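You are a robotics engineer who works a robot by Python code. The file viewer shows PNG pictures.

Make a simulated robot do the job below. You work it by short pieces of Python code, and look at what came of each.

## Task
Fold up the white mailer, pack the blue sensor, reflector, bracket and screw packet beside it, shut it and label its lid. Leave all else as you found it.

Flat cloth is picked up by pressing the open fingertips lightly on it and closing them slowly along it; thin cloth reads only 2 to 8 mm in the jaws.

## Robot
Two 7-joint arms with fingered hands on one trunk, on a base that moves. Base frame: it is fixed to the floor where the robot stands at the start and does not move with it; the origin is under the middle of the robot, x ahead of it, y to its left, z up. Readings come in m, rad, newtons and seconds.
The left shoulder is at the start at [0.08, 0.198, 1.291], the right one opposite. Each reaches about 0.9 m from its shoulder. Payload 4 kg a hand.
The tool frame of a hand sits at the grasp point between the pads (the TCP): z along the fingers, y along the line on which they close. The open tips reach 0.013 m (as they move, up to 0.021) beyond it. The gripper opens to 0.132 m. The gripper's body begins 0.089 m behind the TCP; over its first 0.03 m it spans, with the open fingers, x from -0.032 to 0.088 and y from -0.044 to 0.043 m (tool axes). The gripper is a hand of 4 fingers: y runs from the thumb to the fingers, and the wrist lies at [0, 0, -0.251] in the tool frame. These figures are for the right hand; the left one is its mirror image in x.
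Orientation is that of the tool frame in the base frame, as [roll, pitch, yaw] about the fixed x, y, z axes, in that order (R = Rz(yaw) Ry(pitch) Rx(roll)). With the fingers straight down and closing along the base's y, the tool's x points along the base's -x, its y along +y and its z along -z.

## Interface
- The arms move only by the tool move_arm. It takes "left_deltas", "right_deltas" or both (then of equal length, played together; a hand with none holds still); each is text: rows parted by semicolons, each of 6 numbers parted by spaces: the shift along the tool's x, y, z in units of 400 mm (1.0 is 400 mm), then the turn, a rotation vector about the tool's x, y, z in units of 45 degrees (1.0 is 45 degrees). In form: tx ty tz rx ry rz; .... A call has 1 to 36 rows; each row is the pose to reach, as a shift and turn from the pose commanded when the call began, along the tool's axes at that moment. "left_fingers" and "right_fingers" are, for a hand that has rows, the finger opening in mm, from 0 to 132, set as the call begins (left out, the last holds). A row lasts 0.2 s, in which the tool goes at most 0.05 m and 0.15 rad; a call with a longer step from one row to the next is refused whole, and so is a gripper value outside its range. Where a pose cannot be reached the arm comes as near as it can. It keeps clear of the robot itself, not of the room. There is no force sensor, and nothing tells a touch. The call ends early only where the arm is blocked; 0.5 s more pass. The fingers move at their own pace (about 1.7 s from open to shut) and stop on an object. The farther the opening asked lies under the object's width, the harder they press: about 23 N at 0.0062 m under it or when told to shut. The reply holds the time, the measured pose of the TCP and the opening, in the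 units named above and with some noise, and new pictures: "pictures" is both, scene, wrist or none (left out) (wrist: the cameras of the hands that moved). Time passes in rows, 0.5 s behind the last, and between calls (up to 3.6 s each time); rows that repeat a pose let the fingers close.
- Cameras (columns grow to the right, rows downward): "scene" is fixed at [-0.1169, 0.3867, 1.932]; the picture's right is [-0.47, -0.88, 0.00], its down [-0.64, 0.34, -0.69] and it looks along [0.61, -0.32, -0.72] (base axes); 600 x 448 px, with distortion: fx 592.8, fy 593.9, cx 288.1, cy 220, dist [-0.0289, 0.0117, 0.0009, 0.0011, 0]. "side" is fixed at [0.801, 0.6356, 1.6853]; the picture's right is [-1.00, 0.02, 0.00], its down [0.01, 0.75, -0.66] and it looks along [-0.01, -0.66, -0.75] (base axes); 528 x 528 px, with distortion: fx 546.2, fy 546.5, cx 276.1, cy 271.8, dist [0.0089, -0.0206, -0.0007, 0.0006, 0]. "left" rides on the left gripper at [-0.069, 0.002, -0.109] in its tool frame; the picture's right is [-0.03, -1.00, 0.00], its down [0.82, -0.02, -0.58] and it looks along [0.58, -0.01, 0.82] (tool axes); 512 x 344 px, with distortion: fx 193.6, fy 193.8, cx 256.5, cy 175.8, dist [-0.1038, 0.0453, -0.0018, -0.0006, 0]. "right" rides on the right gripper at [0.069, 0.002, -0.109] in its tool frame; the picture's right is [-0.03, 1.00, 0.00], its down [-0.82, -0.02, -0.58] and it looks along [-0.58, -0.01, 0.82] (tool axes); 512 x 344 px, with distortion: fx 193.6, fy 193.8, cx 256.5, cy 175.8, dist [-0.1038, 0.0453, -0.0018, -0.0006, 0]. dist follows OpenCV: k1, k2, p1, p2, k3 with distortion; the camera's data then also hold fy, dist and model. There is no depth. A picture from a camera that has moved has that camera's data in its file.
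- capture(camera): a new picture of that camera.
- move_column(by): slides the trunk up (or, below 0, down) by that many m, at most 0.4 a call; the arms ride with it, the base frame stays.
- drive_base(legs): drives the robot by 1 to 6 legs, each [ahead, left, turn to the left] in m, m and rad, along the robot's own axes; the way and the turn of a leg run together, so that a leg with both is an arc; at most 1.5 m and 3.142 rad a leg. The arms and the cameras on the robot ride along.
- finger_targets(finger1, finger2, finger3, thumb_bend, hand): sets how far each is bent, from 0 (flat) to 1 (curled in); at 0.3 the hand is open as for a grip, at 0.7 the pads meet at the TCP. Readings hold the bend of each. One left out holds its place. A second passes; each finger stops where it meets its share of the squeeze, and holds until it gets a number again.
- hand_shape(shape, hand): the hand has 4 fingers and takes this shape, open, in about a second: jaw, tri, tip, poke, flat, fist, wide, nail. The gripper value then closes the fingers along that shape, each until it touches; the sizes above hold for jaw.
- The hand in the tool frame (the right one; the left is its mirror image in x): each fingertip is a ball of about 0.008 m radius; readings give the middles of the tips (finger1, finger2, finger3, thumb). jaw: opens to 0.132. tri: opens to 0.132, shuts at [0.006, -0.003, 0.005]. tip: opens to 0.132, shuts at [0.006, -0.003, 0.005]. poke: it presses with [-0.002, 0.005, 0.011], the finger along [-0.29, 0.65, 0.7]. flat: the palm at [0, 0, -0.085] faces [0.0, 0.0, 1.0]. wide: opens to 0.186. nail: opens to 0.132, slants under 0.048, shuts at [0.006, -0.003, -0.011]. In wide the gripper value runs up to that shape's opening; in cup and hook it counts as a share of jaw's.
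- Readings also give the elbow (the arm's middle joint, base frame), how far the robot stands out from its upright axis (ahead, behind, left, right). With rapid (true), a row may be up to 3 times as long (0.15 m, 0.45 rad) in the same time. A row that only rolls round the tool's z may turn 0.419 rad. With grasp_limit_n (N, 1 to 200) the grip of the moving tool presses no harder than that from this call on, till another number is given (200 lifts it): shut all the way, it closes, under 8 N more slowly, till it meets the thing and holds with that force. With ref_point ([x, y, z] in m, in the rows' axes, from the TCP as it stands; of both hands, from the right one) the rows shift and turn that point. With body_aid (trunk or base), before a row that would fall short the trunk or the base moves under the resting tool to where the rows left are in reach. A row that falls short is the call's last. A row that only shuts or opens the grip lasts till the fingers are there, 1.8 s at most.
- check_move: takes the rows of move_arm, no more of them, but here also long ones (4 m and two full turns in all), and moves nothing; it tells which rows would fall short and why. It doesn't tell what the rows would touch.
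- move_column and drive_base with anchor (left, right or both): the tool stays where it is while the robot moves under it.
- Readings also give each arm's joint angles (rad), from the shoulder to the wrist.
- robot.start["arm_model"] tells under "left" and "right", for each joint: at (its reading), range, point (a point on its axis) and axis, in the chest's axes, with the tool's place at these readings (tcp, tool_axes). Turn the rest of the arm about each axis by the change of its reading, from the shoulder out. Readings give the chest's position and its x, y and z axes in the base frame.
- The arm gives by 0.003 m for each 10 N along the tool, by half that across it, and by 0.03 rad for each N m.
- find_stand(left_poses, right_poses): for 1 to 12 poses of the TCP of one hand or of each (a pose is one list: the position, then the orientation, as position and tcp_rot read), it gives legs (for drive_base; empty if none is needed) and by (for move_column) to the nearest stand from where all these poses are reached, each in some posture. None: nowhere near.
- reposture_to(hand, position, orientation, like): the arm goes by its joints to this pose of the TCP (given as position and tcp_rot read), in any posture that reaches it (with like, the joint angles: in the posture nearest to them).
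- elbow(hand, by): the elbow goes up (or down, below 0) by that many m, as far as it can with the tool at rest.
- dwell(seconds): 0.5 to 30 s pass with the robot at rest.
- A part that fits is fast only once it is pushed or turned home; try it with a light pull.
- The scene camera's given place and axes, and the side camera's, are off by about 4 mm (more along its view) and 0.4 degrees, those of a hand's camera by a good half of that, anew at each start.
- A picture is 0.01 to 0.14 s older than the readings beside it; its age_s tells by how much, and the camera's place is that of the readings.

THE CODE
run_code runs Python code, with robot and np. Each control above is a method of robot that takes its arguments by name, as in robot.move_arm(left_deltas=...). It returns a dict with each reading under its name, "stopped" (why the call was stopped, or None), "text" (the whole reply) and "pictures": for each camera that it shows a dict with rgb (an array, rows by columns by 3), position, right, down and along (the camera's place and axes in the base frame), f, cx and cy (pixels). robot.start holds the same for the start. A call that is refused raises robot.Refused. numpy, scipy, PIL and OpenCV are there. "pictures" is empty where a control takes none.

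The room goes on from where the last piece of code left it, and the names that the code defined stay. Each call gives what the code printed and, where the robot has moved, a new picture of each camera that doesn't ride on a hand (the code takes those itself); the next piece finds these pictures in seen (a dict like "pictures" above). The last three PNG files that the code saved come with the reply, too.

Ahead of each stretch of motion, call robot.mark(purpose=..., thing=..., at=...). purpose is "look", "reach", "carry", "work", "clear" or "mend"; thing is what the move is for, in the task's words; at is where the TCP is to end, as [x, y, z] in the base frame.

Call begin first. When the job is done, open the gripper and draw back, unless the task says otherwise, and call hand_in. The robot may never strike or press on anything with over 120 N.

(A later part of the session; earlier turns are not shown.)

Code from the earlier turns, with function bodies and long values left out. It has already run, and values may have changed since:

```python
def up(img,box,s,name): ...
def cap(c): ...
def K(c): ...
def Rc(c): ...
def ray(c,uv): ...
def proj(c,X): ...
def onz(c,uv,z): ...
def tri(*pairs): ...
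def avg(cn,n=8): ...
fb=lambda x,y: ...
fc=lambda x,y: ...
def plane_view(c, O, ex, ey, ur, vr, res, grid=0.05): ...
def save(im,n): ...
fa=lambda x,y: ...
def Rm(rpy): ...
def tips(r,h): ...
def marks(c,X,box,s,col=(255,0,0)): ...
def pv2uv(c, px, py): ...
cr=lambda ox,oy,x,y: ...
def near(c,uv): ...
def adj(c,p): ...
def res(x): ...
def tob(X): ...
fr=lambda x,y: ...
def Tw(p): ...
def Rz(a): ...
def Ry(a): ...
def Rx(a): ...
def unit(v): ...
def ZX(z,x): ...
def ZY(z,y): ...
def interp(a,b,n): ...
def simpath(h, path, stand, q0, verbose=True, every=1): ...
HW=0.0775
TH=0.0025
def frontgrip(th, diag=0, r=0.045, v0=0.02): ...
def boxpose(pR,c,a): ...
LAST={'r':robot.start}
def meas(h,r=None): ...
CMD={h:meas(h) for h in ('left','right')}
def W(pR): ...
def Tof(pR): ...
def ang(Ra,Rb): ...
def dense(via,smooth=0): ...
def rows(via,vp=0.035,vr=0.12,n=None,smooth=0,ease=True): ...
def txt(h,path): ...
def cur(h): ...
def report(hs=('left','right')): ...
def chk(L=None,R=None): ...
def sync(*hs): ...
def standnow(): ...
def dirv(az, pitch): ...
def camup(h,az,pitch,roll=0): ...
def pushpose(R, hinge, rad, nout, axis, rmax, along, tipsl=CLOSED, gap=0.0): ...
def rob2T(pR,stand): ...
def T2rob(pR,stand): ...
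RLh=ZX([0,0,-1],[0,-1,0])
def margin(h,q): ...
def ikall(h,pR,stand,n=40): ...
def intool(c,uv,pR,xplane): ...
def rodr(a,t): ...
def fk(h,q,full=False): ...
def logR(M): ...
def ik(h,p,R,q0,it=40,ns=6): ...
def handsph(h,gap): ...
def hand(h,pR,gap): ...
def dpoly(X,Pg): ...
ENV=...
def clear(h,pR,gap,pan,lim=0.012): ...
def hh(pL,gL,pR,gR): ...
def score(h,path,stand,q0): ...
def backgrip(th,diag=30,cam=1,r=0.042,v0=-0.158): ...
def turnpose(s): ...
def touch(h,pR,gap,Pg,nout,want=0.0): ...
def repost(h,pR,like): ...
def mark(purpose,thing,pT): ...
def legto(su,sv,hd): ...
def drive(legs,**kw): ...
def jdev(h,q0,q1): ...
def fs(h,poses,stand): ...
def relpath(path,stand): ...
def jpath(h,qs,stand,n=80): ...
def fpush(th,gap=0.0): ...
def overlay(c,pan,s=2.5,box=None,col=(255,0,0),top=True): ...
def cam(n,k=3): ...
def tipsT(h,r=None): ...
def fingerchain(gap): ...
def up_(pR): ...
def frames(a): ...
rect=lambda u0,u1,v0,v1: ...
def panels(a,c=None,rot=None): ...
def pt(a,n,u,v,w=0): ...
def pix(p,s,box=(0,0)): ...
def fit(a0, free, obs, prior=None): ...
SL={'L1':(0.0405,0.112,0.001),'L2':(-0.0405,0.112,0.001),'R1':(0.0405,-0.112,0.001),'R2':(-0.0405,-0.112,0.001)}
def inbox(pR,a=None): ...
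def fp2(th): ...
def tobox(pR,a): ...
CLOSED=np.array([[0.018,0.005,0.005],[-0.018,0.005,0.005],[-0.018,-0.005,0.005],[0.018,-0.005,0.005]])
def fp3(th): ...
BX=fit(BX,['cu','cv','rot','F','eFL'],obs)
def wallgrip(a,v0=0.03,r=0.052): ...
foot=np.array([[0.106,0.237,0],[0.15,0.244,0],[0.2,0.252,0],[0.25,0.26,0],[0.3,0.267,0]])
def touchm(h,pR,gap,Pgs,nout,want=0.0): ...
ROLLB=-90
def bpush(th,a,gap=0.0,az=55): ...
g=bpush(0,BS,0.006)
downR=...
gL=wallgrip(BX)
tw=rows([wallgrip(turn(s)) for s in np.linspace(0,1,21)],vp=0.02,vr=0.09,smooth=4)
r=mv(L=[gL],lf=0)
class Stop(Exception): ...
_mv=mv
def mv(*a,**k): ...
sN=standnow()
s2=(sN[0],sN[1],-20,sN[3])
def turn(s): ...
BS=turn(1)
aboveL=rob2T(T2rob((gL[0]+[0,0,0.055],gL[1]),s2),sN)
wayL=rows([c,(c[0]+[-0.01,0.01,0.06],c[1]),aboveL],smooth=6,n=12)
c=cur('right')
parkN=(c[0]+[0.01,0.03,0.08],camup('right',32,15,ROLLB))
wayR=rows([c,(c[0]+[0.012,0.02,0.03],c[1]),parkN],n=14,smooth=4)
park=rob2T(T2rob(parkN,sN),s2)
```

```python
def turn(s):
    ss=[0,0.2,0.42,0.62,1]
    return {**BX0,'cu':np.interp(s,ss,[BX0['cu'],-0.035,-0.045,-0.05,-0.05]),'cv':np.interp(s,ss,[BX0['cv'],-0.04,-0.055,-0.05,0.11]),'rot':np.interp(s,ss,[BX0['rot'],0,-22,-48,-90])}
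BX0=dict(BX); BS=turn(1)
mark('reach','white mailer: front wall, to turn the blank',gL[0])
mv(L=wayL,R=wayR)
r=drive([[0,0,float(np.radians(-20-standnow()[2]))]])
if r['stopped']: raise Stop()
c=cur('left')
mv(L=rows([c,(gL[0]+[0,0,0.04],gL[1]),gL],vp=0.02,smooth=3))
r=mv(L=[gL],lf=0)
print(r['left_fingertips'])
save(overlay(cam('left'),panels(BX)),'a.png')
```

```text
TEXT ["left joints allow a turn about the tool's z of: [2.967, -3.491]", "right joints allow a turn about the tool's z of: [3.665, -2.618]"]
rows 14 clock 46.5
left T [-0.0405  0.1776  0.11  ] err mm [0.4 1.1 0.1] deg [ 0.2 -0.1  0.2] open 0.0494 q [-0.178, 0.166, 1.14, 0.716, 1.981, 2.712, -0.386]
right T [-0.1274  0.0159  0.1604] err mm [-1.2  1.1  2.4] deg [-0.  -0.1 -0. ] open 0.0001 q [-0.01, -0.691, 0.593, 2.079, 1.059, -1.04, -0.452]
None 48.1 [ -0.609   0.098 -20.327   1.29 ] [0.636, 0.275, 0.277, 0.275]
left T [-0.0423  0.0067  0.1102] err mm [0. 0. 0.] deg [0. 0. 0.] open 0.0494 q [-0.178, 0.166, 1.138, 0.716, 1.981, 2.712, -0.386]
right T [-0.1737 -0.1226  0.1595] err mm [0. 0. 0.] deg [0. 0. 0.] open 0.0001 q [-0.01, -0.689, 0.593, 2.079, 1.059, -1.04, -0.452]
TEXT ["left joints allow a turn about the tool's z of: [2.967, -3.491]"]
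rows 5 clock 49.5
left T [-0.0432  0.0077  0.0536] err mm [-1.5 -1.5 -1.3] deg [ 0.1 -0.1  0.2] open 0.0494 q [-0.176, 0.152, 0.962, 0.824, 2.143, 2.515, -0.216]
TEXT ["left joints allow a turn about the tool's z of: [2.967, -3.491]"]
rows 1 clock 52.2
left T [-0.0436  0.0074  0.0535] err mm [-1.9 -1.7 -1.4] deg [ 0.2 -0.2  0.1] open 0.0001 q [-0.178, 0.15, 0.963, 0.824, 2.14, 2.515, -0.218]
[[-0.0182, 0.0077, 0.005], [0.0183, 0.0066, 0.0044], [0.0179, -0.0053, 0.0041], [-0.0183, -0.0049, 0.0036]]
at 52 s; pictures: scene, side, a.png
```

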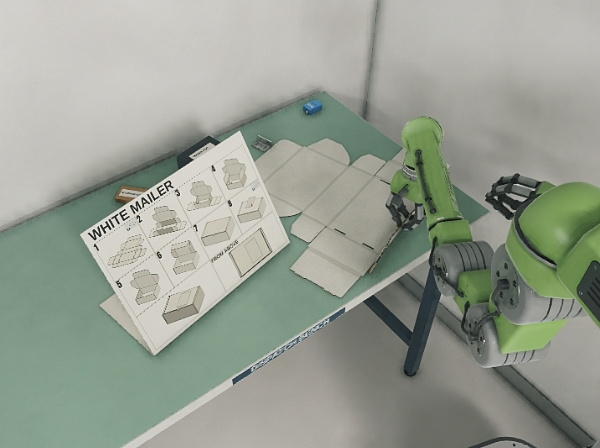

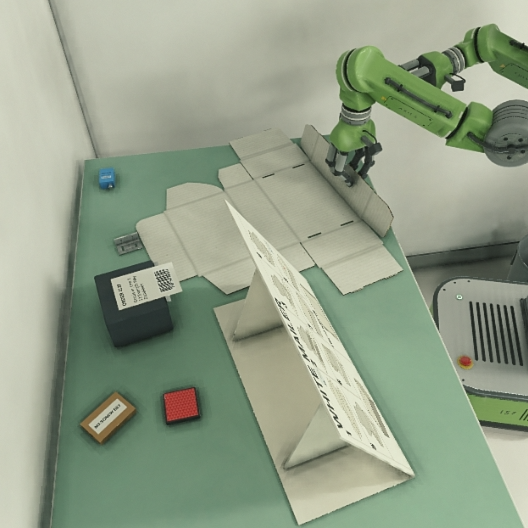

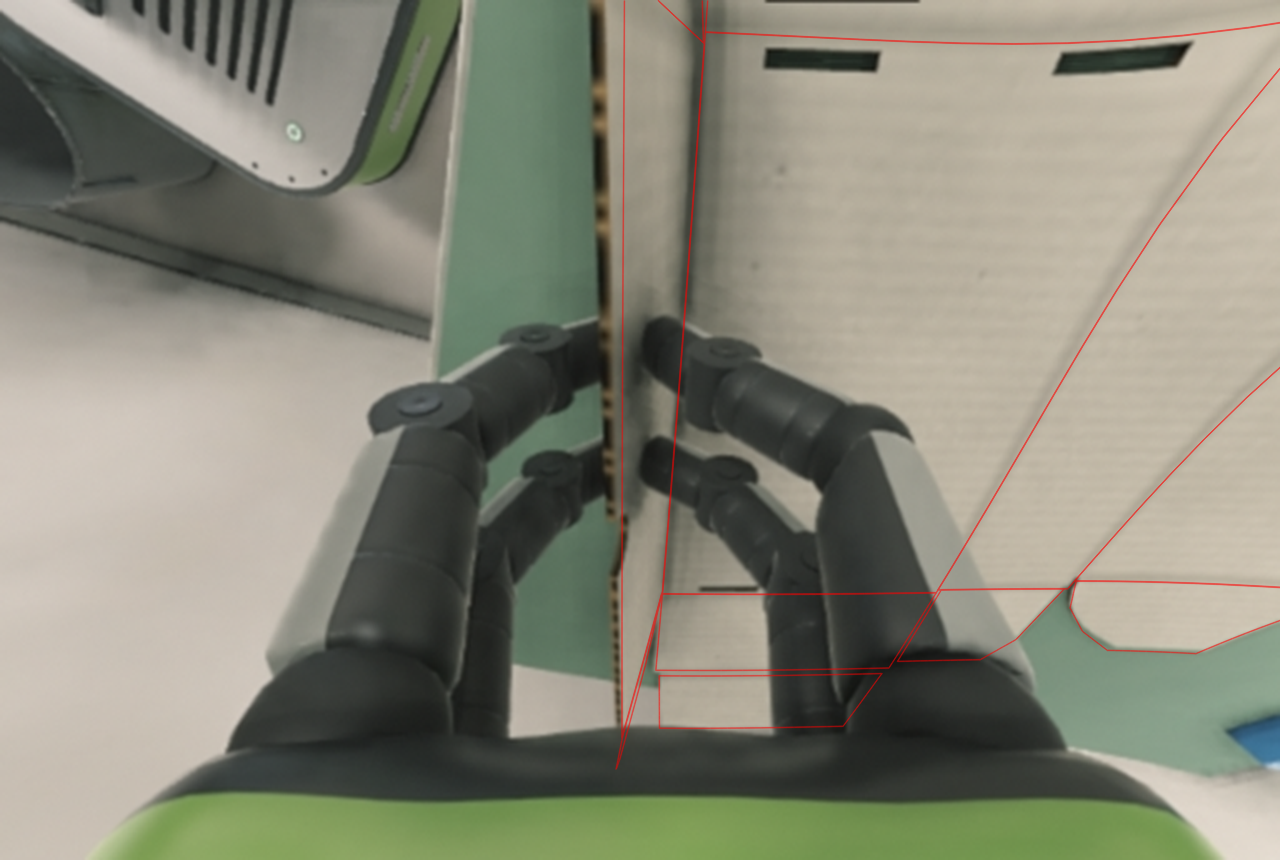

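```python
def fixcmd(h,f=1.0):
    p,R=meas(h); CMD[h]=(CMD[h][0]+f*(p-CMD[h][0]),CMD[h][1])
fixcmd('left')
Lb=tobox(cur('left'),BX0)
def turn(s):
    ss=[0,0.2,0.42,0.65,1]
    return {**BX0,'cu':np.interp(s,ss,[BX0['cu'],-0.035,-0.045,-0.05,-0.05]),'cv':np.interp(s,ss,[BX0['cv'],-0.04,-0.058,-0.055,0.11]),'rot':np.interp(s,ss,[BX0['rot'],0,-24,-56,-90])}
tw=rows([inbox(Lb,turn(s)) for s in np.linspace(0,1,41)],vp=0.018,vr=0.08,smooth=4); print(len(tw))
print([round(dpoly(np.vstack(list(panels(turn(s)).values())),ENV['wall']).min(),3) for s in np.linspace(0,1,11)])
t=chk(L=tw); print(t)
if t.startswith('every'):
    mark('carry','white mailer: turn the blank',tw[-1][0])
    r=mv(L=tw)
    BX=turn(1)
    cL=cam('left');cD=cam('side');cR=cam('right')
    save(overlay(cL,panels(BX)),'a.png');save(overlay(cD,panels(BX),4,(220,90,520,330)),'b.png');save(overlay(cR,panels(BX)),'c.png')
```

```text
28
[np.float64(0.164), np.float64(0.142), np.float64(0.125), np.float64(0.111), np.float64(0.103), np.float64(0.094), np.float64(0.058), np.float64(0.049), np.float64(0.081), np.float64(0.124), np.float64(0.178)]
every row is in reach
left fingertips at the last pose, as now bent (base frame): [[0.627, -0.113, 0.901], [0.592, -0.121, 0.901], [0.594, -0.133, 0.902], [0.63, -0.126, 0.902]]
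TEXT ["left joints allow a turn about the tool's z of: [0.698, -5.76]"]
rows 28 clock 58.1
left T [-0.0206  0.2036  0.0536] err mm [0.7 0.9 0.1] deg [-0.1 -0.   0.2] open 0.0001 q [0.237, -0.164, 1.466, 0.529, 2.297, 2.311, -2.3]
at 58 s; pictures: scene, side, a.png, b.png, c.png
```

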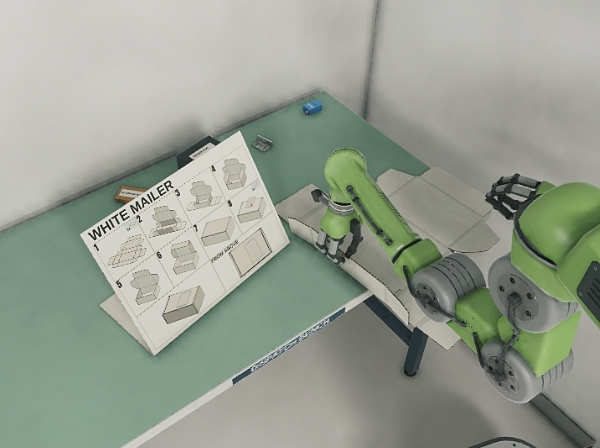

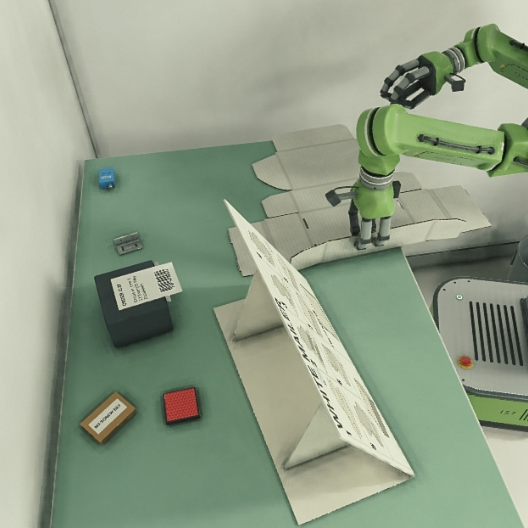

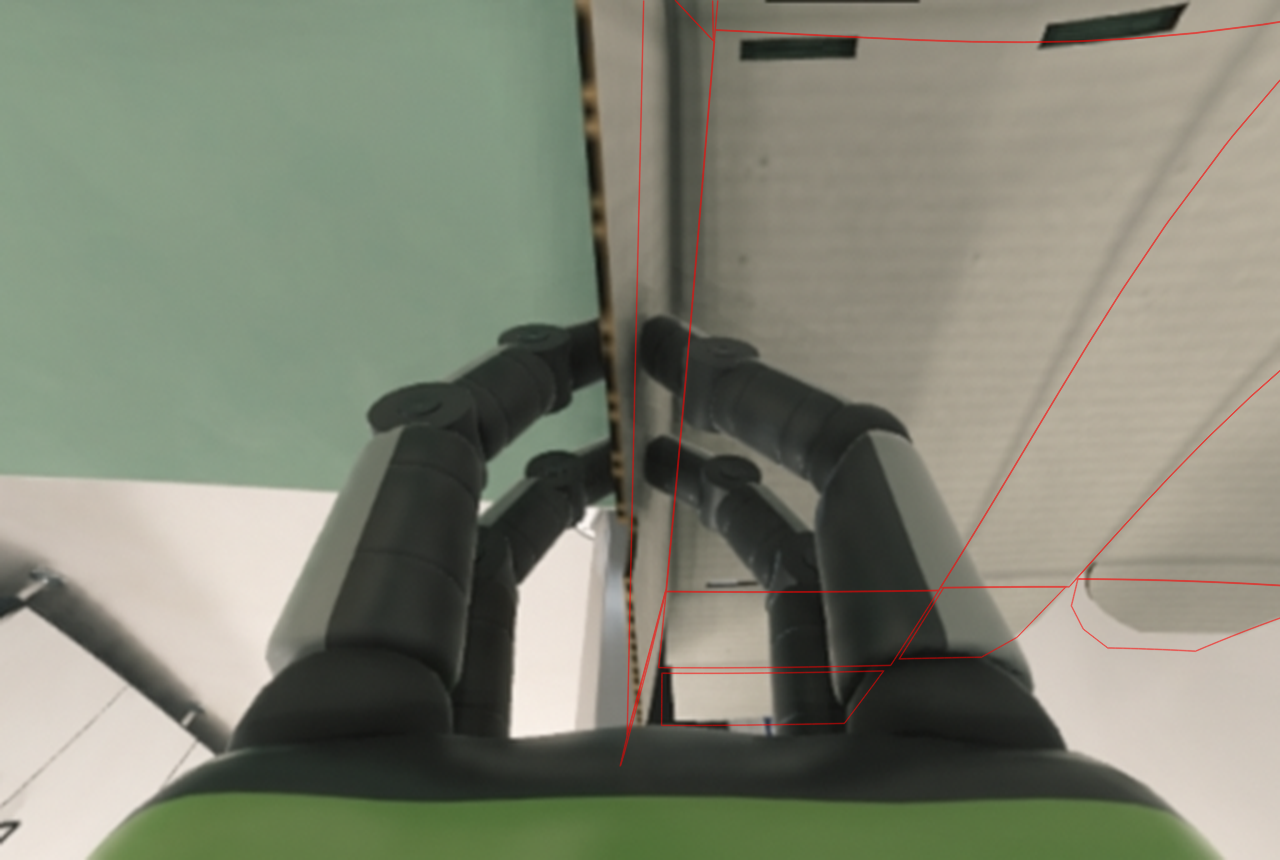

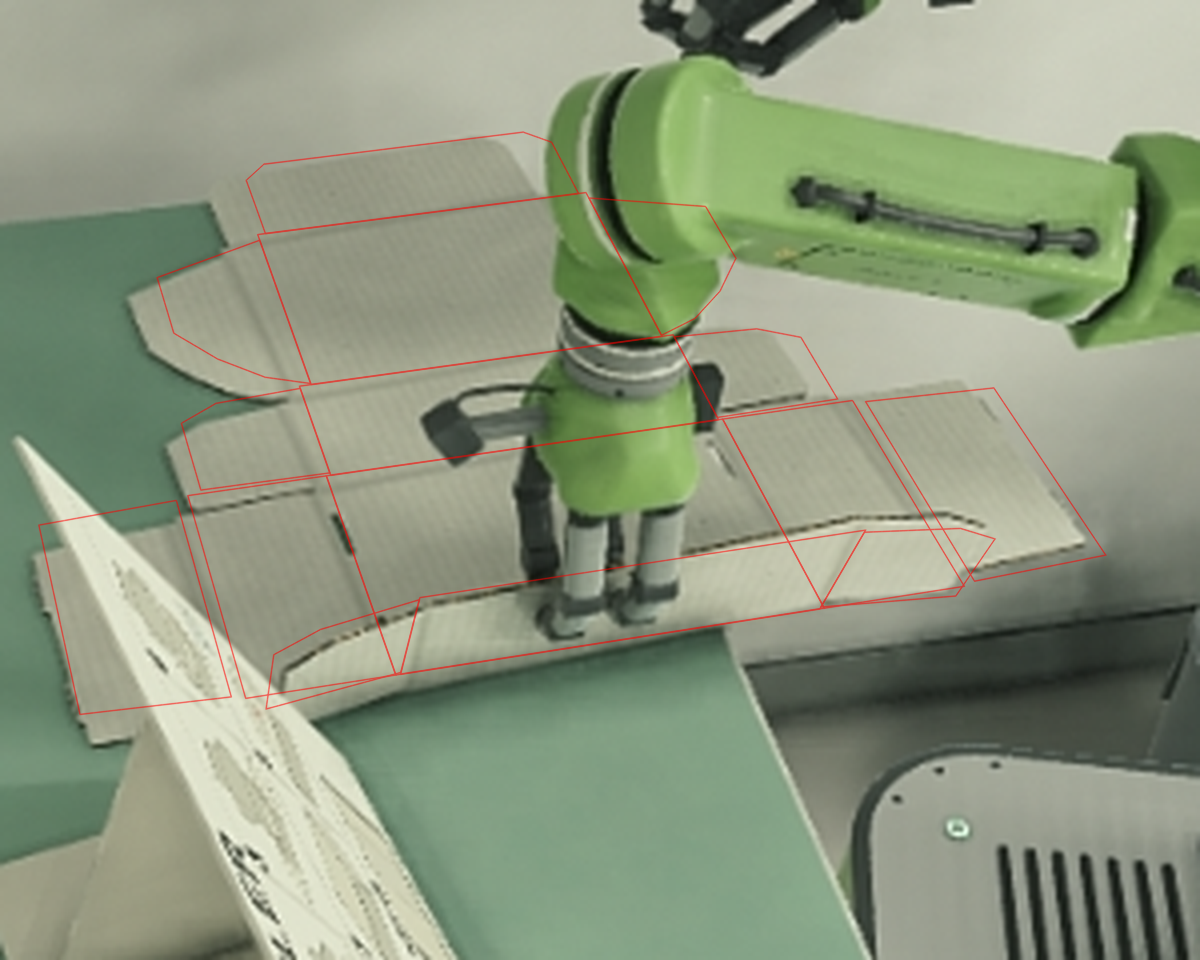

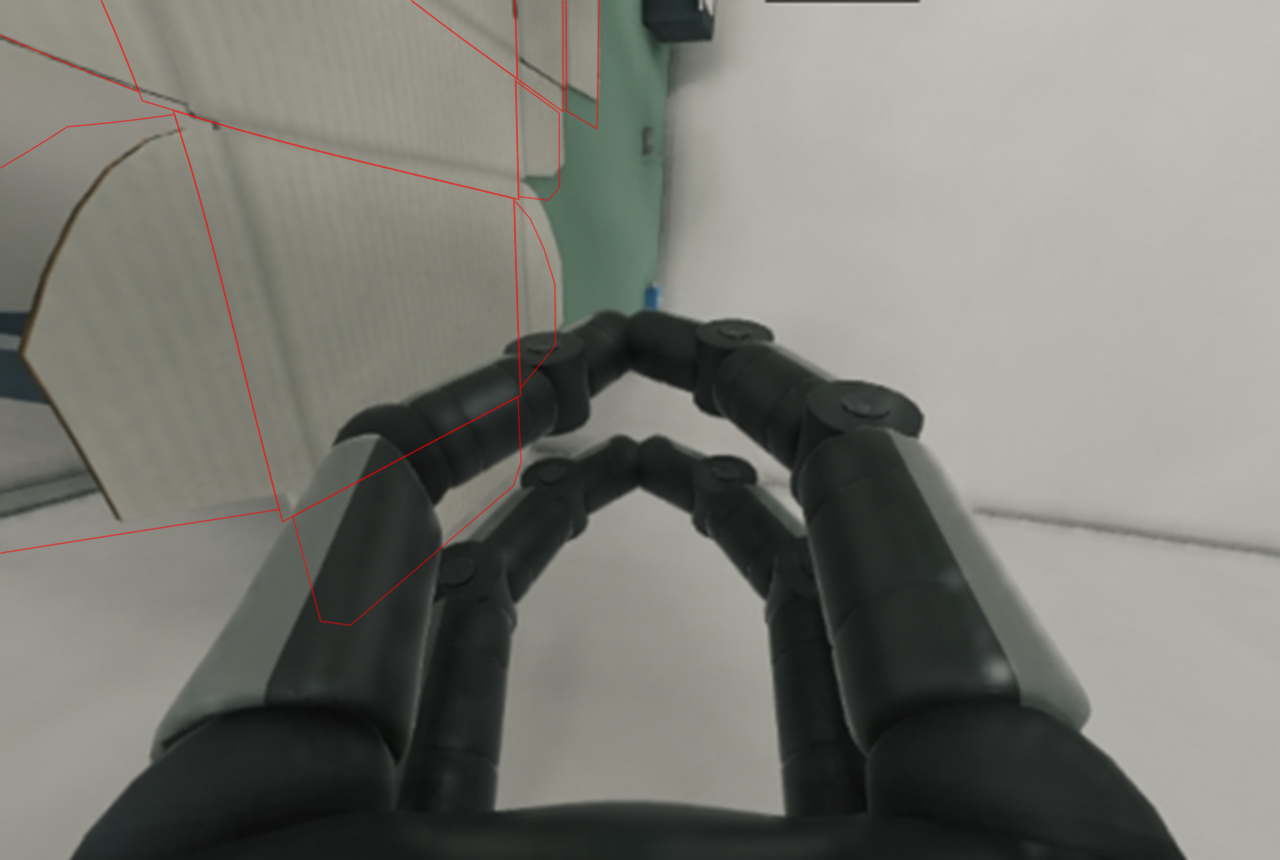

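```python
b4=(220,90)
obs=[(cL,pix((798,48),2.5),'base',SL['L2']),(cL,pix((1112,25),2.5),'base',SL['L1']),(cL,pix((732,584),2.5),'base',SL['R2']),
(cD,pix((343,533),4,b4),'base',SL['L1']),(cD,pix((128,298),4,b4),'dL',(0.274,0.178)),(cD,pix((34,555),4,b4),'iL',(0.071,0.281)),(cD,pix((92,746),4,b4),'iL',(-0.071,0.281)),
(cD,pix((1086,545),4,b4),'iR',(-0.071,-0.281)),(cD,pix((963,381),4,b4),'iR',(0.071,-0.281)),(cD,pix((805,395),4,b4),'eBR',(0.0805,-0.189)),(cR,pix((215,125),2.5),'B',(0.156,-0.108)),
(cR,pix((22,353),2.5),'dR',(0.219,-0.178)),(cR,pix((120,520),2.5),'dR',(0.274,-0.178)),(cD,pix((862,518),4,b4),'F',(-0.156,-0.115)),(cD,pix((420,605),4,b4),'F',(-0.156,0.115))]
BX=fit(BX,['cu','cv','rot','F','oR','dR'],obs)
save(overlay(cR,panels(BX)),'c.png')
print(min(dpoly(foot,Pg).min() for Pg in panels(BX).values()))
```

```text
{'cu': (-0.0448, 0.0005), 'cv': (0.1163, 0.0006), 'rot': (-86.4636, 0.1823), 'F': (80.5012, 1.3009), 'oR': (-1.1884, 0.7628), 'dR': (-0.5716, 2.287)} rms 0.69 max 2.23
0.027429506864295197
at 58 s; pictures: c.png
```

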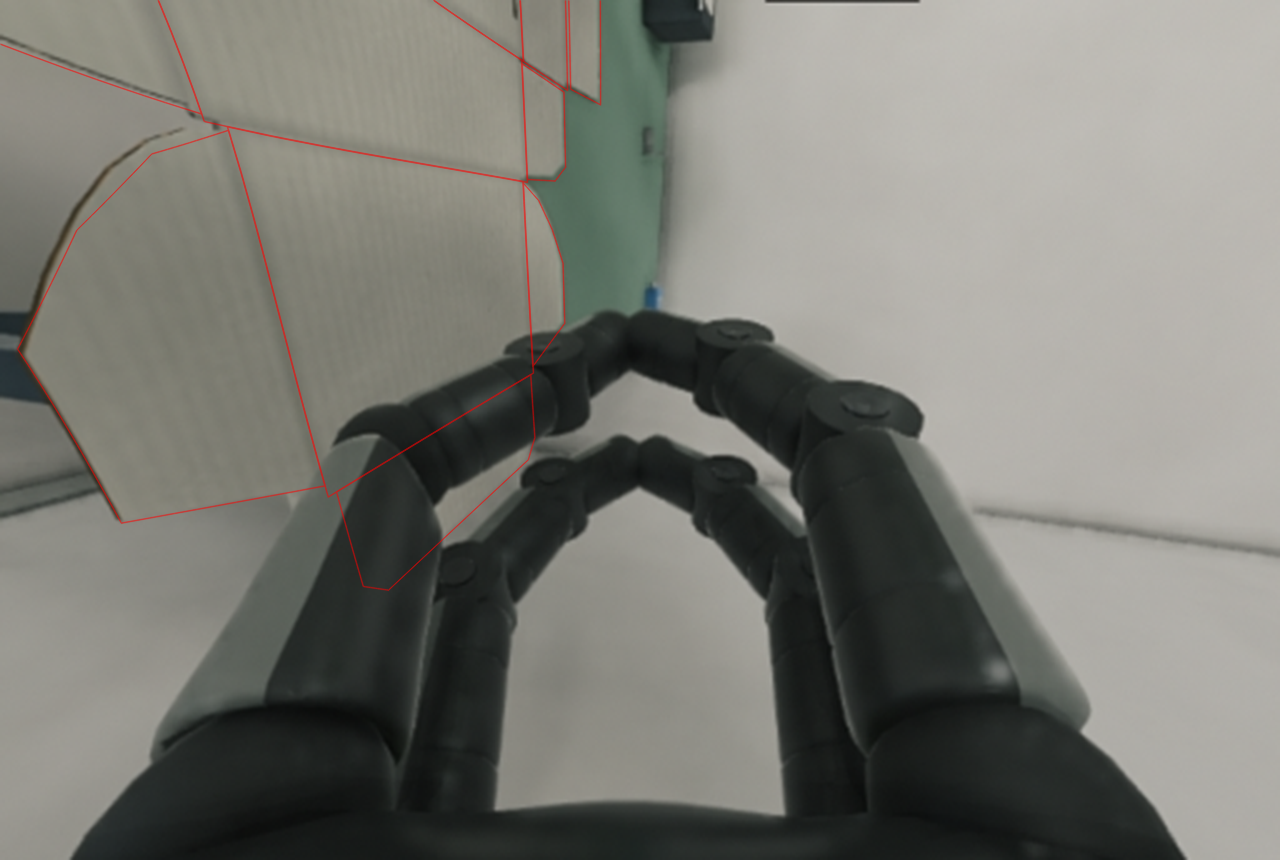

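```python
stand=standnow(); BX['oR']=0;BX['dR']=0;BX['F']=76
def drop(h,pR,gap,z=0.0015):
    X,r,k=hand(h,pR,gap); return pR[0]+[0,0,z-(X[:,2]-r).min()],pR[1]
def holdB(u0,v0,tilt,tv=0):
    R=Rx(tv)@Ry(-tilt)@RLh
    return inbox(drop('left',(np.array([u0,v0,0.02]),R),0.0))
qL=np.array(LAST['r']['left_joint angles'])
for u0,tilt,tv in [(-0.015,20,0),(-0.015,25,0),(-0.02,25,-8),(-0.012,28,-8),(-0.012,28,0)]:
    hb=holdB(u0,-0.03,tilt,tv); q,e=simpath('left',interp(cur('left'),hb,6),stand,qL,verbose=False)
    X,r_,k=hand('left',hb,0.0); tm=100
    for t in range(100,140):
        pn=panels({**BX,'B':t})
        if min((dpoly(X,pn[n])-r_).min() for n in ('B','lid','tuck','dR','dL'))<0.004: break
        tm=t
    print(u0,tilt,tv,'thmax',tm,'e%.4f'%e,np.round(q,2),clear('left',hb,0,panels(BX),0.01))
def bpush(th,a,gap=0.0,az=38):
    R=Rz(-a['rot'])@camup('right',az,np.interp(th,[0,30,90,125],[-6,2,20,32]),ROLLB); nout=Ry(-th)@[0,0,-1]
    pR=pushpose(R,np.array([HW,0,0.0]),Ry(-th)@[1,0,0],nout,np.array([0,1.,0]),np.interp(th,[0,30,60],[0.045,0.06,0.070]),-0.104,CLOSED,gap=gap)
    pn=panels({'B':th}); return inbox(touchm('right',pR,0,[pn['B']],nout,gap),a)
for t in (0,15,30,60,90,120): print(t,np.round(bpush(t,BX)[0],3),clear('right',bpush(t,BX),0,panels({**BX,'B':t})))
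simpath('right',[bpush(t,BX) for t in range(0,121,20)],stand,[-0.2,-0.6,0.3,1.6,2,-1,-1.8])
```

```text
-0.015 20 0 thmax 115 e0.0000 [ 0.25 -0.25  0.94  1.28  2.58  2.41 -2.2 ] ['base/tip 1', 'table/tip 4']
-0.015 25 0 thmax 119 e0.0000 [ 0.3  -0.22  0.84  1.35  2.68  2.42 -2.22] ['base/tip 1', 'F/fing 7', 'table/tip 4']
-0.02 25 -8 thmax 120 e0.0000 [ 0.32 -0.19  0.99  1.08  2.61  2.53 -2.29] ['base/tip 1', 'F/fing 2', 'table/tip 4']
-0.012 28 -8 thmax 121 e0.0000 [ 0.33 -0.15  0.9   1.15  2.67  2.53 -2.27] ['base/tip 1', 'F/palm 4', 'table/tip 4']
-0.012 28 0 thmax 121 e0.0000 [ 0.33 -0.18  0.74  1.42  2.73  2.42 -2.22] ['base/tip 1', 'F/palm 5', 'table/tip 4']
0 [-0.142 -0.    -0.035] ['B/fing -0', 'lid/fing 9', 'eBR/fing -8', 'dR/fing 2', 'tfront/tip 5']
15 [-0.141 -0.013 -0.018] ['B/fing -0', 'lid/fing 3', 'eBR/fing -12', 'dR/fing -6', 'table/tip 6', 'tfront/tip 4']
30 [-0.14  -0.022 -0.001] ['B/dist -0', 'lid/fing 8', 'eBR/fing -10', 'dR/fing 3', 'table/tip 5', 'tfront/tip 3']
60 [-0.14  -0.023  0.038] ['B/dist -0', 'lid/dist 6', 'eBR/dist -1', 'dR/fing -1']
90 [-0.142  0.004  0.067] ['B/tip 0', 'lid/tip 1', 'eBR/tip 2', 'dR/tip 2']
120 [-0.144  0.039  0.065] ['B/tip 0', 'lid/tip 4', 'eBR/tip 0', 'dR/tip 5']
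0 [-0.142 -0.    -0.035] e0.0000 [-0.21 -0.16  0.16  1.11  2.38 -1.13 -1.92] elb [-0.59 -0.12  0.11] wr [-0.34 -0.15 -0.06]
1 [-0.141 -0.016 -0.011] e0.0000 [-0.15 -0.29  0.29  1.27  2.11 -1.06 -1.67] elb [-0.61 -0.11  0.11] wr [-0.34 -0.17 -0.01]
2 [-0.14  -0.025  0.011] e0.0000 [-0.12 -0.38  0.41  1.39  1.87 -1.05 -1.42] elb [-0.63 -0.11  0.12] wr [-0.34 -0.18  0.03]
3 [-0.14  -0.023  0.038] e0.0000 [-0.14 -0.46  0.53  1.5   1.61 -1.05 -1.14] elb [-0.63 -0.11  0.12] wr [-0.33 -0.17  0.09]
4 [-0.141 -0.007  0.059] e0.0000 [-0.21 -0.52  0.63  1.59  1.36 -1.06 -0.87] elb [-0.63 -0.11  0.13] wr [-0.33 -0.15  0.13]
5 [-0.143  0.017  0.068] e0.0000 [-0.32 -0.55  0.7   1.64  1.12 -1.09 -0.6 ] elb [-0.63 -0.11  0.14] wr [-0.32 -0.13  0.17]
6 [-0.144  0.039  0.065] e0.0000 [-0.43 -0.53  0.75  1.64  0.93 -1.17 -0.37] elb [-0.62 -0.12  0.14] wr [-0.32 -0.09  0.19]
at 58 s; pictures: none, as the robot has not moved
```

```python
def bpush(th,a,gap=0.0,az=38):
    R=Rz(-a['rot'])@camup('right',az,np.interp(th,[0,30,90,125],[-8,0,20,32]),ROLLB); nout=Ry(-th)@[0,0,-1]
    pR=pushpose(R,np.array([HW,0,0.0]),Ry(-th)@[1,0,0],nout,np.array([0,1.,0]),np.interp(th,[0,30,60,90],[0.042,0.052,0.064,0.068]),np.interp(th,[45,90],[-0.106,-0.085]),CLOSED,gap=gap)
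    pn=panels({'B':th}); return inbox(touchm('right',pR,0,[pn['B']],nout,gap),a)
for t in (0,15,30,45,60,90,120): print(t,np.round(bpush(t,BX)[0],3),clear('right',bpush(t,BX),0,panels({**BX,'B':t})))
hb=inbox(drop('left',(np.array([-0.009,-0.03,0.02]),Ry(-26)@RLh),0.02)); print(clear('left',hb,0.02,panels({**BX,'B':118}),0.02),hh(hb,0.02,bpush(120,BX),0))
hbp=(hb[0]-[0,0,0.004],hb[1]); c=cur('left')
wayL=rows([c,(c[0]+[0,0,0.05],c[1]),(hb[0]+[0,0.005,0.085],interp(c,hb,2)[0][1]),(hb[0]+[0,0,0.03],hb[1]),hbp],smooth=4,vp=0.02)
wayL=[c,c]+wayL
for p in wayL: print(np.round(p[0],3),clear('left',p,0.02,{k:v for k,v in panels(BX).items() if k in('F','eFL','eFR')},0.015))
g=bpush(0,BX,0.014); c=cur('right')
wayR=rows([c,(np.array([-0.255,-0.035,0.10]),camup('right',25,12,ROLLB)),(np.array([-0.275,-0.01,0.03]),camup('right',28,0,ROLLB)),(np.array([-0.27,-0.008,g[0][2]]),camup('right',30,-8,ROLLB)),g],smooth=7,vp=0.03)
for p in wayR: print(np.round(p[0],3),clear('right',p,0,panels(BX),0.02))
simpath('right',wayR,stand,LAST['r']['right_joint angles'],every=2)
n=max(len(wayL),len(wayR)); pad=lambda p,n:p+[p[-1]]*(n-len(p))
print(chk(L=pad(wayL,n+9),R=pad(wayR,n)+[bpush(t,BX) for t in range(0,121,15)]))
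```

```text
0 [-0.144  0.003 -0.033] ['B/fing -0', 'lid/fing 12', 'eBR/fing -9', 'dR/fing 6', 'tfront/tip 7']
15 [-0.143 -0.007 -0.017] ['B/fing -0', 'lid/fing 6', 'eBR/fing -12', 'dR/fing -2', 'table/tip 8', 'tfront/tip 6']
30 [-0.143 -0.015 -0.004] ['B/dist -0', 'lid/fing 8', 'eBR/fing -11', 'dR/fing 4', 'table/tip 7', 'tfront/tip 6']
45 [-0.143 -0.02   0.013] ['B/dist -0', 'eBR/fing -5', 'dR/fing 8', 'table/tip 7', 'tfront/tip 7']
60 [-0.136 -0.019  0.033] ['B/dist -0', 'lid/dist 6', 'eBR/fing -2', 'dR/fing 0']
90 [-0.123  0.005  0.065] ['B/tip 0', 'lid/tip 2', 'dR/fing 9']
120 [-0.125  0.039  0.063] ['B/tip 0', 'lid/tip 5', 'eBR/dist 9']
['base/tip 1', 'F/fing 10', 'lid/fing 12', 'tuck/wrist 9', 'table/tip 4', 'tfront/tip 10'] fing-tip 42
[-0.021  0.203  0.053] ['F/tip 2']
[-0.021  0.203  0.053] ['F/tip 2']
[-0.021  0.203  0.063] ['F/tip -0']
[-0.021  0.203  0.082] ['F/tip -4']
[-0.025  0.198  0.1  ] ['F/tip 10']
[-0.035  0.183  0.104] []
[-0.047  0.168  0.105] []
[-0.058  0.152  0.106] []
[-0.069  0.137  0.106] []
[-0.075  0.127  0.093] []
[-0.075  0.125  0.073] []
[-0.075  0.124  0.054] []
[-0.075  0.123  0.035] ['F/fing 14']
[-0.075  0.123  0.024] ['F/fing 11', 'table/tip 6', 'tfront/tip 11']
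[-0.075  0.123  0.018] ['F/fing 9', 'table/tip -0', 'tfront/tip 8']
[-0.183 -0.113  0.153] []
[-0.201 -0.093  0.139] []
[-0.219 -0.073  0.126] []
[-0.238 -0.054  0.113] []
[-0.253 -0.036  0.095] []
[-0.264 -0.024  0.07 ] []
[-0.271 -0.015  0.042] []
[-0.273 -0.01   0.013] ['iR/tip 12']
[-0.272 -0.009 -0.017] ['iR/tip 12']
[-0.259 -0.007 -0.043] []
[-0.23  -0.005 -0.048] ['eBR/fing 19']
[-0.201 -0.002 -0.048] ['eBR/fing 10']
[-0.171  0.001 -0.048] ['eBR/fing 6']
[-0.153  0.002 -0.048] ['B/fing 17', 'eBR/fing 6', 'dR/fing 17', 'tfront/tip 18']
[-0.144  0.003 -0.048] ['B/fing 14', 'eBR/fing 6', 'dR/fing 14', 'tfront/tip 9']
0 [-0.183 -0.113  0.153] e0.0000 [-0.02 -0.71  0.55  2.09  1.09 -1.01 -0.51] elb [-0.7  -0.08  0.14] wr [-0.42 -0.18  0.22]
2 [-0.219 -0.073  0.126] e0.0000 [-0.08 -0.78  0.43  2.15  1.2  -0.91 -0.72] elb [-0.74 -0.08  0.15] wr [-0.45 -0.16  0.18]
4 [-0.253 -0.036  0.095] e0.0000 [-0.16 -0.82  0.28  2.16  1.4  -0.78 -1.03] elb [-0.78 -0.08  0.16] wr [-0.48 -0.14  0.14]
6 [-0.271 -0.015  0.042] e0.0000 [-0.22 -0.71  0.1   1.97  2.   -0.74 -1.7 ] elb [-0.78 -0.09  0.15] wr [-0.49 -0.13  0.05]
8 [-0.272 -0.009 -0.017] e0.0000 [-0.22 -0.57  0.06  1.6   2.46 -0.98 -2.08] elb [-0.74 -0.1   0.13] wr [-0.49 -0.13 -0.04]
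10 [-0.23  -0.005 -0.048] e0.0000 [-0.22 -0.37  0.1   1.28  2.57 -1.14 -2.11] elb [-0.68 -0.11  0.11] wr [-0.44 -0.14 -0.08]
12 [-0.171  0.001 -0.048] e0.0000 [-0.22 -0.21  0.15  1.09  2.51 -1.17 -2.03] elb [-0.61 -0.11  0.1 ] wr [-0.37 -0.15 -0.08]
14 [-0.144  0.003 -0.048] e0.0000 [-0.22 -0.12  0.16  0.98  2.5  -1.2  -2.01] elb [-0.58 -0.12  0.11] wr [-0.34 -0.15 -0.08]
every row is in reach
left fingertips at the last pose, as now bent (base frame): [[0.589, -0.203, 0.863], [0.555, -0.214, 0.863], [0.557, -0.224, 0.87], [0.593, -0.213, 0.869]]
right fingertips at the last pose, as now bent (base frame): [[0.529, -0.291, 0.916], [0.557, -0.314, 0.917], [0.554, -0.317, 0.909], [0.526, -0.294, 0.908]]
at 58 s; pictures: scene, side
```

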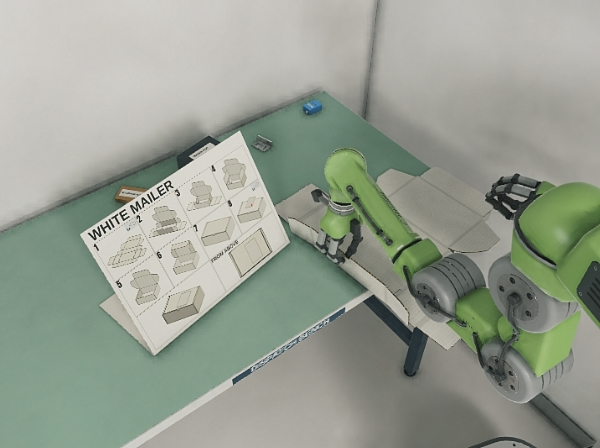

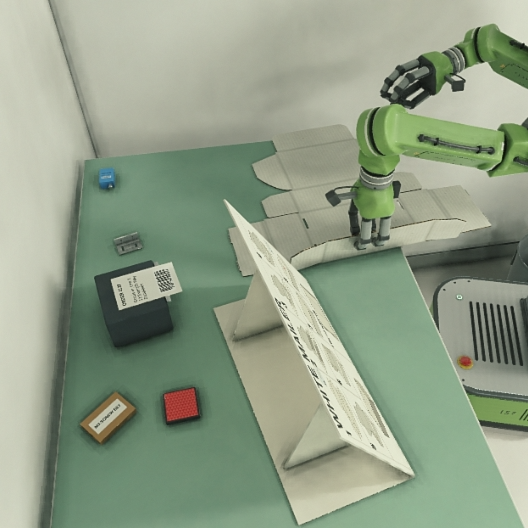

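```python
c=cur('left'); hb=inbox(drop('left',(np.array([-0.008,-0.026,0.02]),Ry(-26)@RLh),0.026)); hbp=(hb[0]-[0,0,0.004],hb[1])
wayL=[c,c]+rows([c,(c[0]+[0,0.009,0.05],c[1]),(hb[0]+[0,0.005,0.085],interp(c,hb,2)[0][1]),(hb[0]+[0,0,0.03],hb[1]),hbp],smooth=4,vp=0.02)
c=cur('right')
wayR=rows([c,(np.array([-0.255,-0.04,0.10]),camup('right',23,12,ROLLB)),(np.array([-0.275,-0.018,0.03]),camup('right',25,0,ROLLB)),(np.array([-0.27,-0.016,g[0][2]]),camup('right',28,-8,ROLLB)),g],smooth=7,n=len(wayL))
mark('reach','white mailer: base and back wall',g[0])
r=mv(L=wayL,R=wayR,lf=26)
cL=cam('left');cD=cam('side');cR=cam('right')
save(overlay(cL,panels(BX)),'a.png');save(overlay(cD,panels(BX),4,(220,90,520,330)),'b.png');save(overlay(cR,panels(BX)),'c.png'); print(tipsT('left'))
```

```text
TEXT ["left joints allow a turn about the tool's z of: [0.873, -5.236]", "right joints allow a turn about the tool's z of: [4.887, -0.873]"]
rows 15 clock 62.2
left T [-0.0699  0.1228  0.0212] err mm [1.3 0.1 2. ] deg [-0.2 -0.1  0. ] open 0.0262 q [0.297, -0.358, 1.171, 1.072, 2.794, 2.258, -2.142]
right T [-0.1442  0.0013 -0.0487] err mm [-0.1 -1.6 -0.7] deg [ 0.  -0.1 -0.2] open 0.0001 q [-0.218, -0.049, -0.031, 1.148, 2.468, -1.173, -1.984]
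[[-0.053   0.1396  0.0083]
 [-0.0891  0.137   0.0082]
 [-0.086   0.1008  0.0265]
 [-0.0503  0.103   0.0255]]
at 62 s; pictures: scene, side, a.png, b.png, c.png
```

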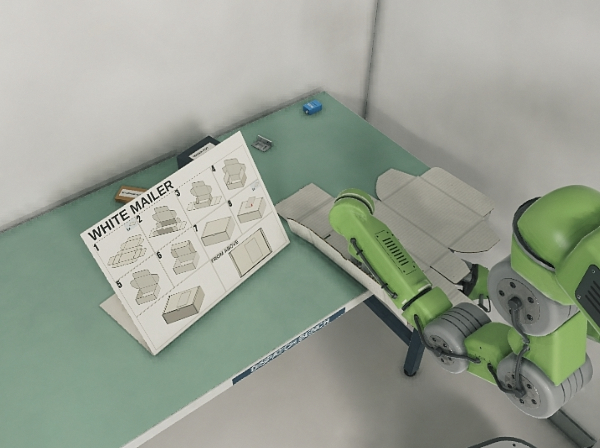

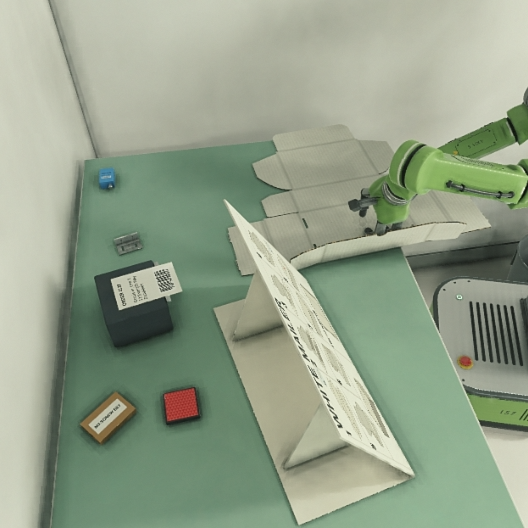

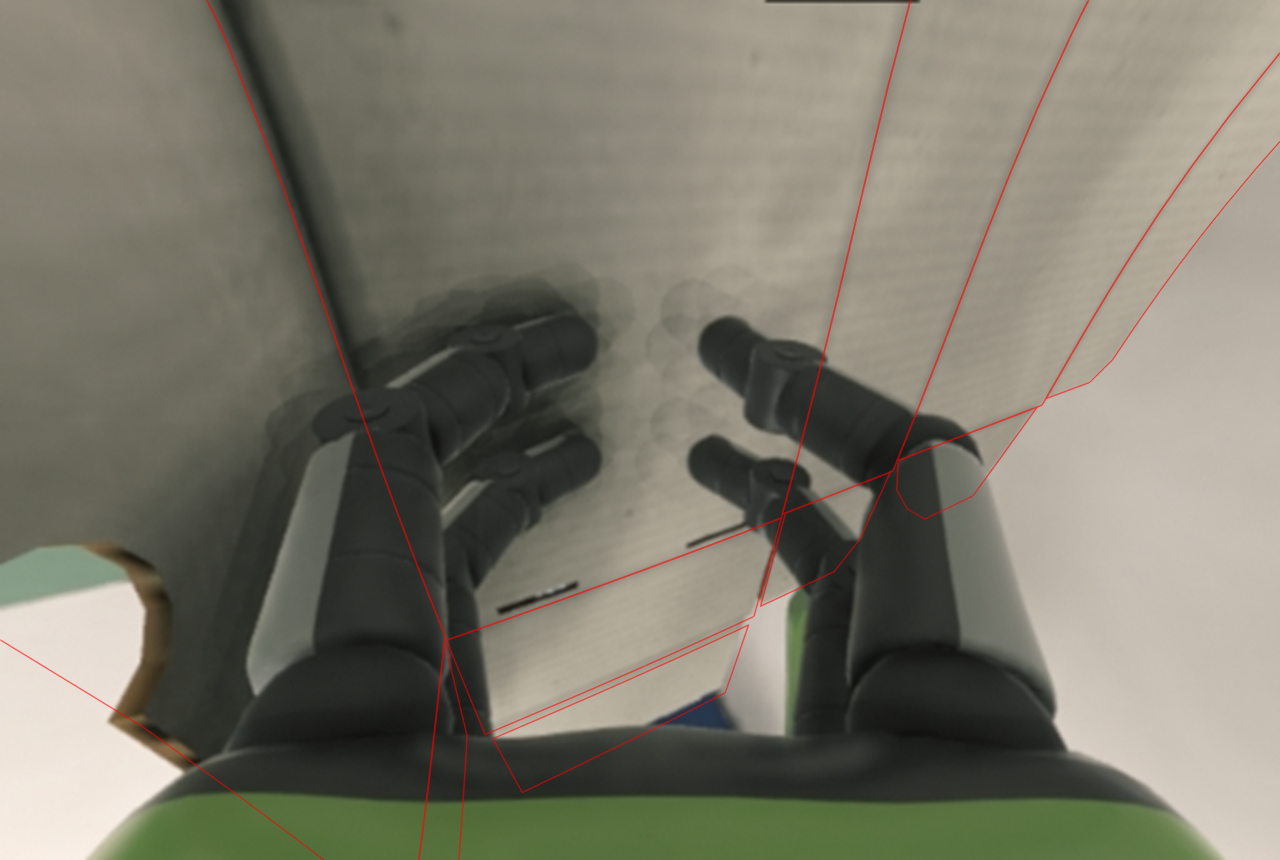

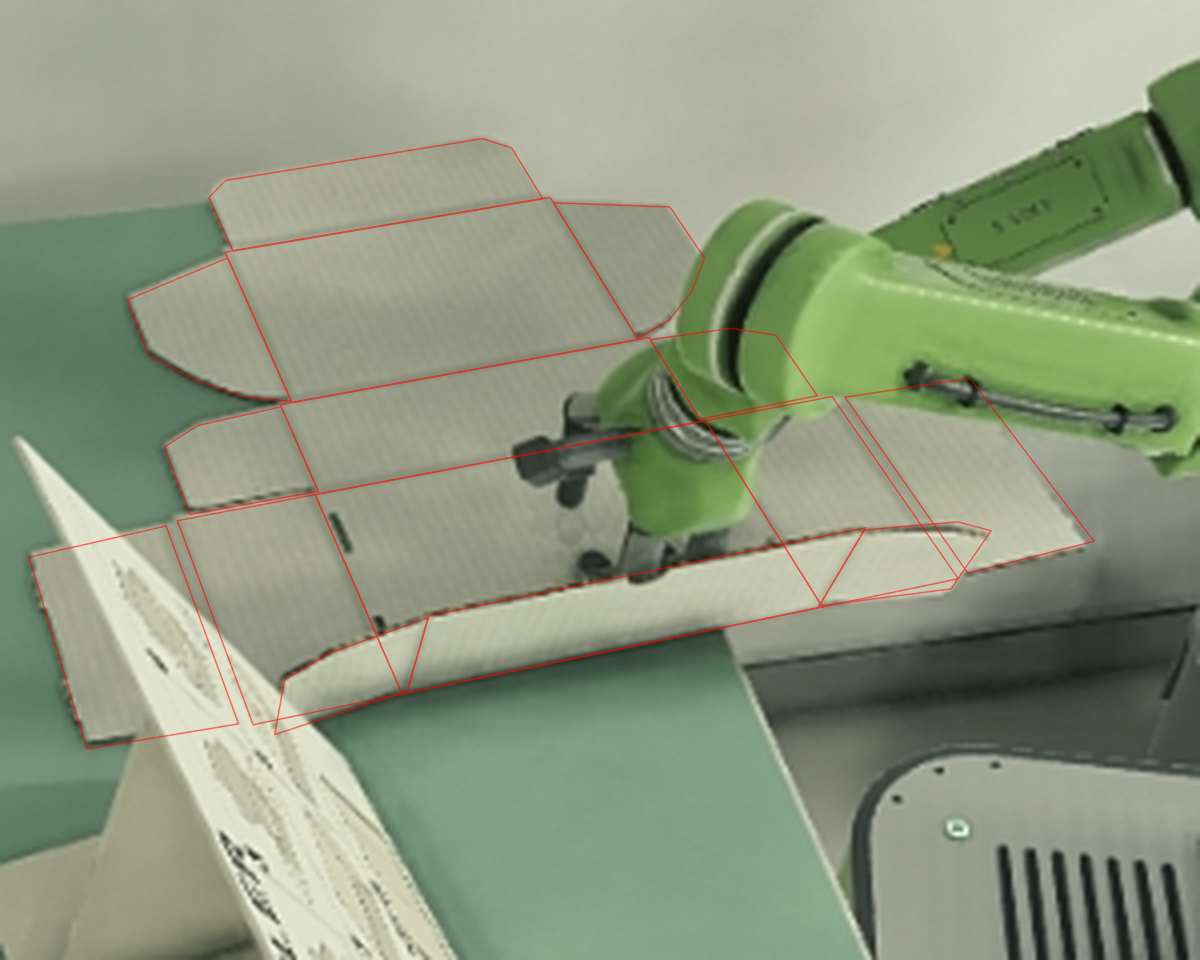

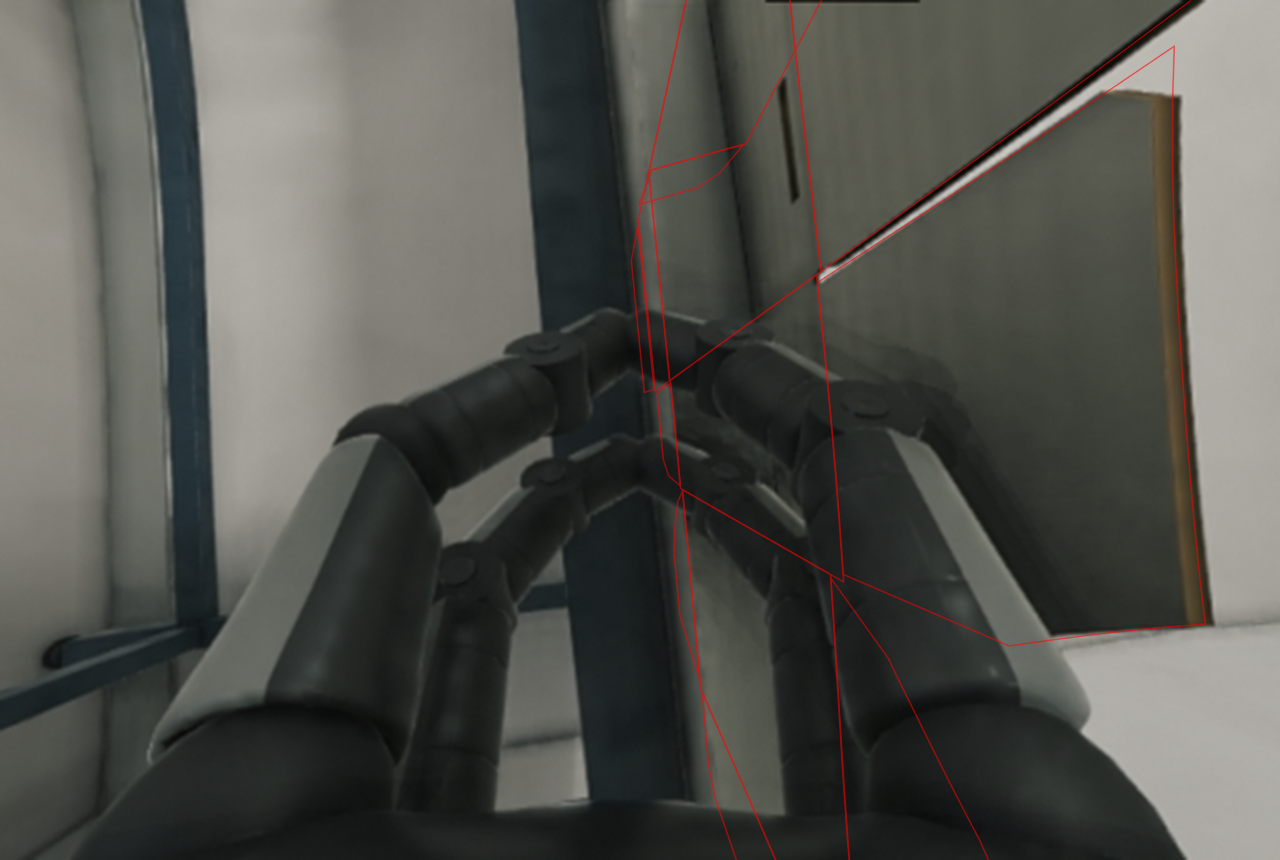

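```python
c=cur('left'); Lp=(c[0]-[0,0,0.004],c[1])
arc=rows([cur('right')]+[bpush(t,BX) for t in np.arange(0,92.1,4)],vp=0.011,vr=0.06,smooth=1)
mark('work','white mailer: fold the back wall up',arc[-1][0])
r=mv(L=[Lp],R=arc)
BX['B']=92
cL=cam('left');cD=cam('side');cR=cam('right')
save(overlay(cL,panels(BX)),'a.png');save(overlay(cD,panels(BX),4,(220,40,520,330)),'b.png');save(overlay(cR,panels(BX)),'c.png'); print(tipsT('left'))
```

```text
TEXT ["left joints allow a turn about the tool's z of: [0.873, -5.236]", "right joints allow a turn about the tool's z of: [4.189, -2.443]"]
rows 14 clock 65.5
left T [-0.0649  0.1248  0.0349] err mm [ 6.4  2.1 19.7] deg [ 0.7 -2.3  0. ] open 0.0269 q [0.293, -0.356, 1.192, 1.084, 2.775, 2.262, -2.143]
right T [-0.1289  0.0026  0.0612] err mm [-5.6 -5.3 -4.2] deg [-0.1 -0.2 -0.8] open 0.0001 q [-0.272, -0.393, 0.471, 1.726, 1.183, -1.087, -0.653]
[[-0.0482  0.1436  0.0218]
 [-0.0831  0.1414  0.0196]
 [-0.0811  0.1028  0.0392]
 [-0.0454  0.1049  0.0397]]
at 65 s; pictures: scene, side, a.png, b.png, c.png
```

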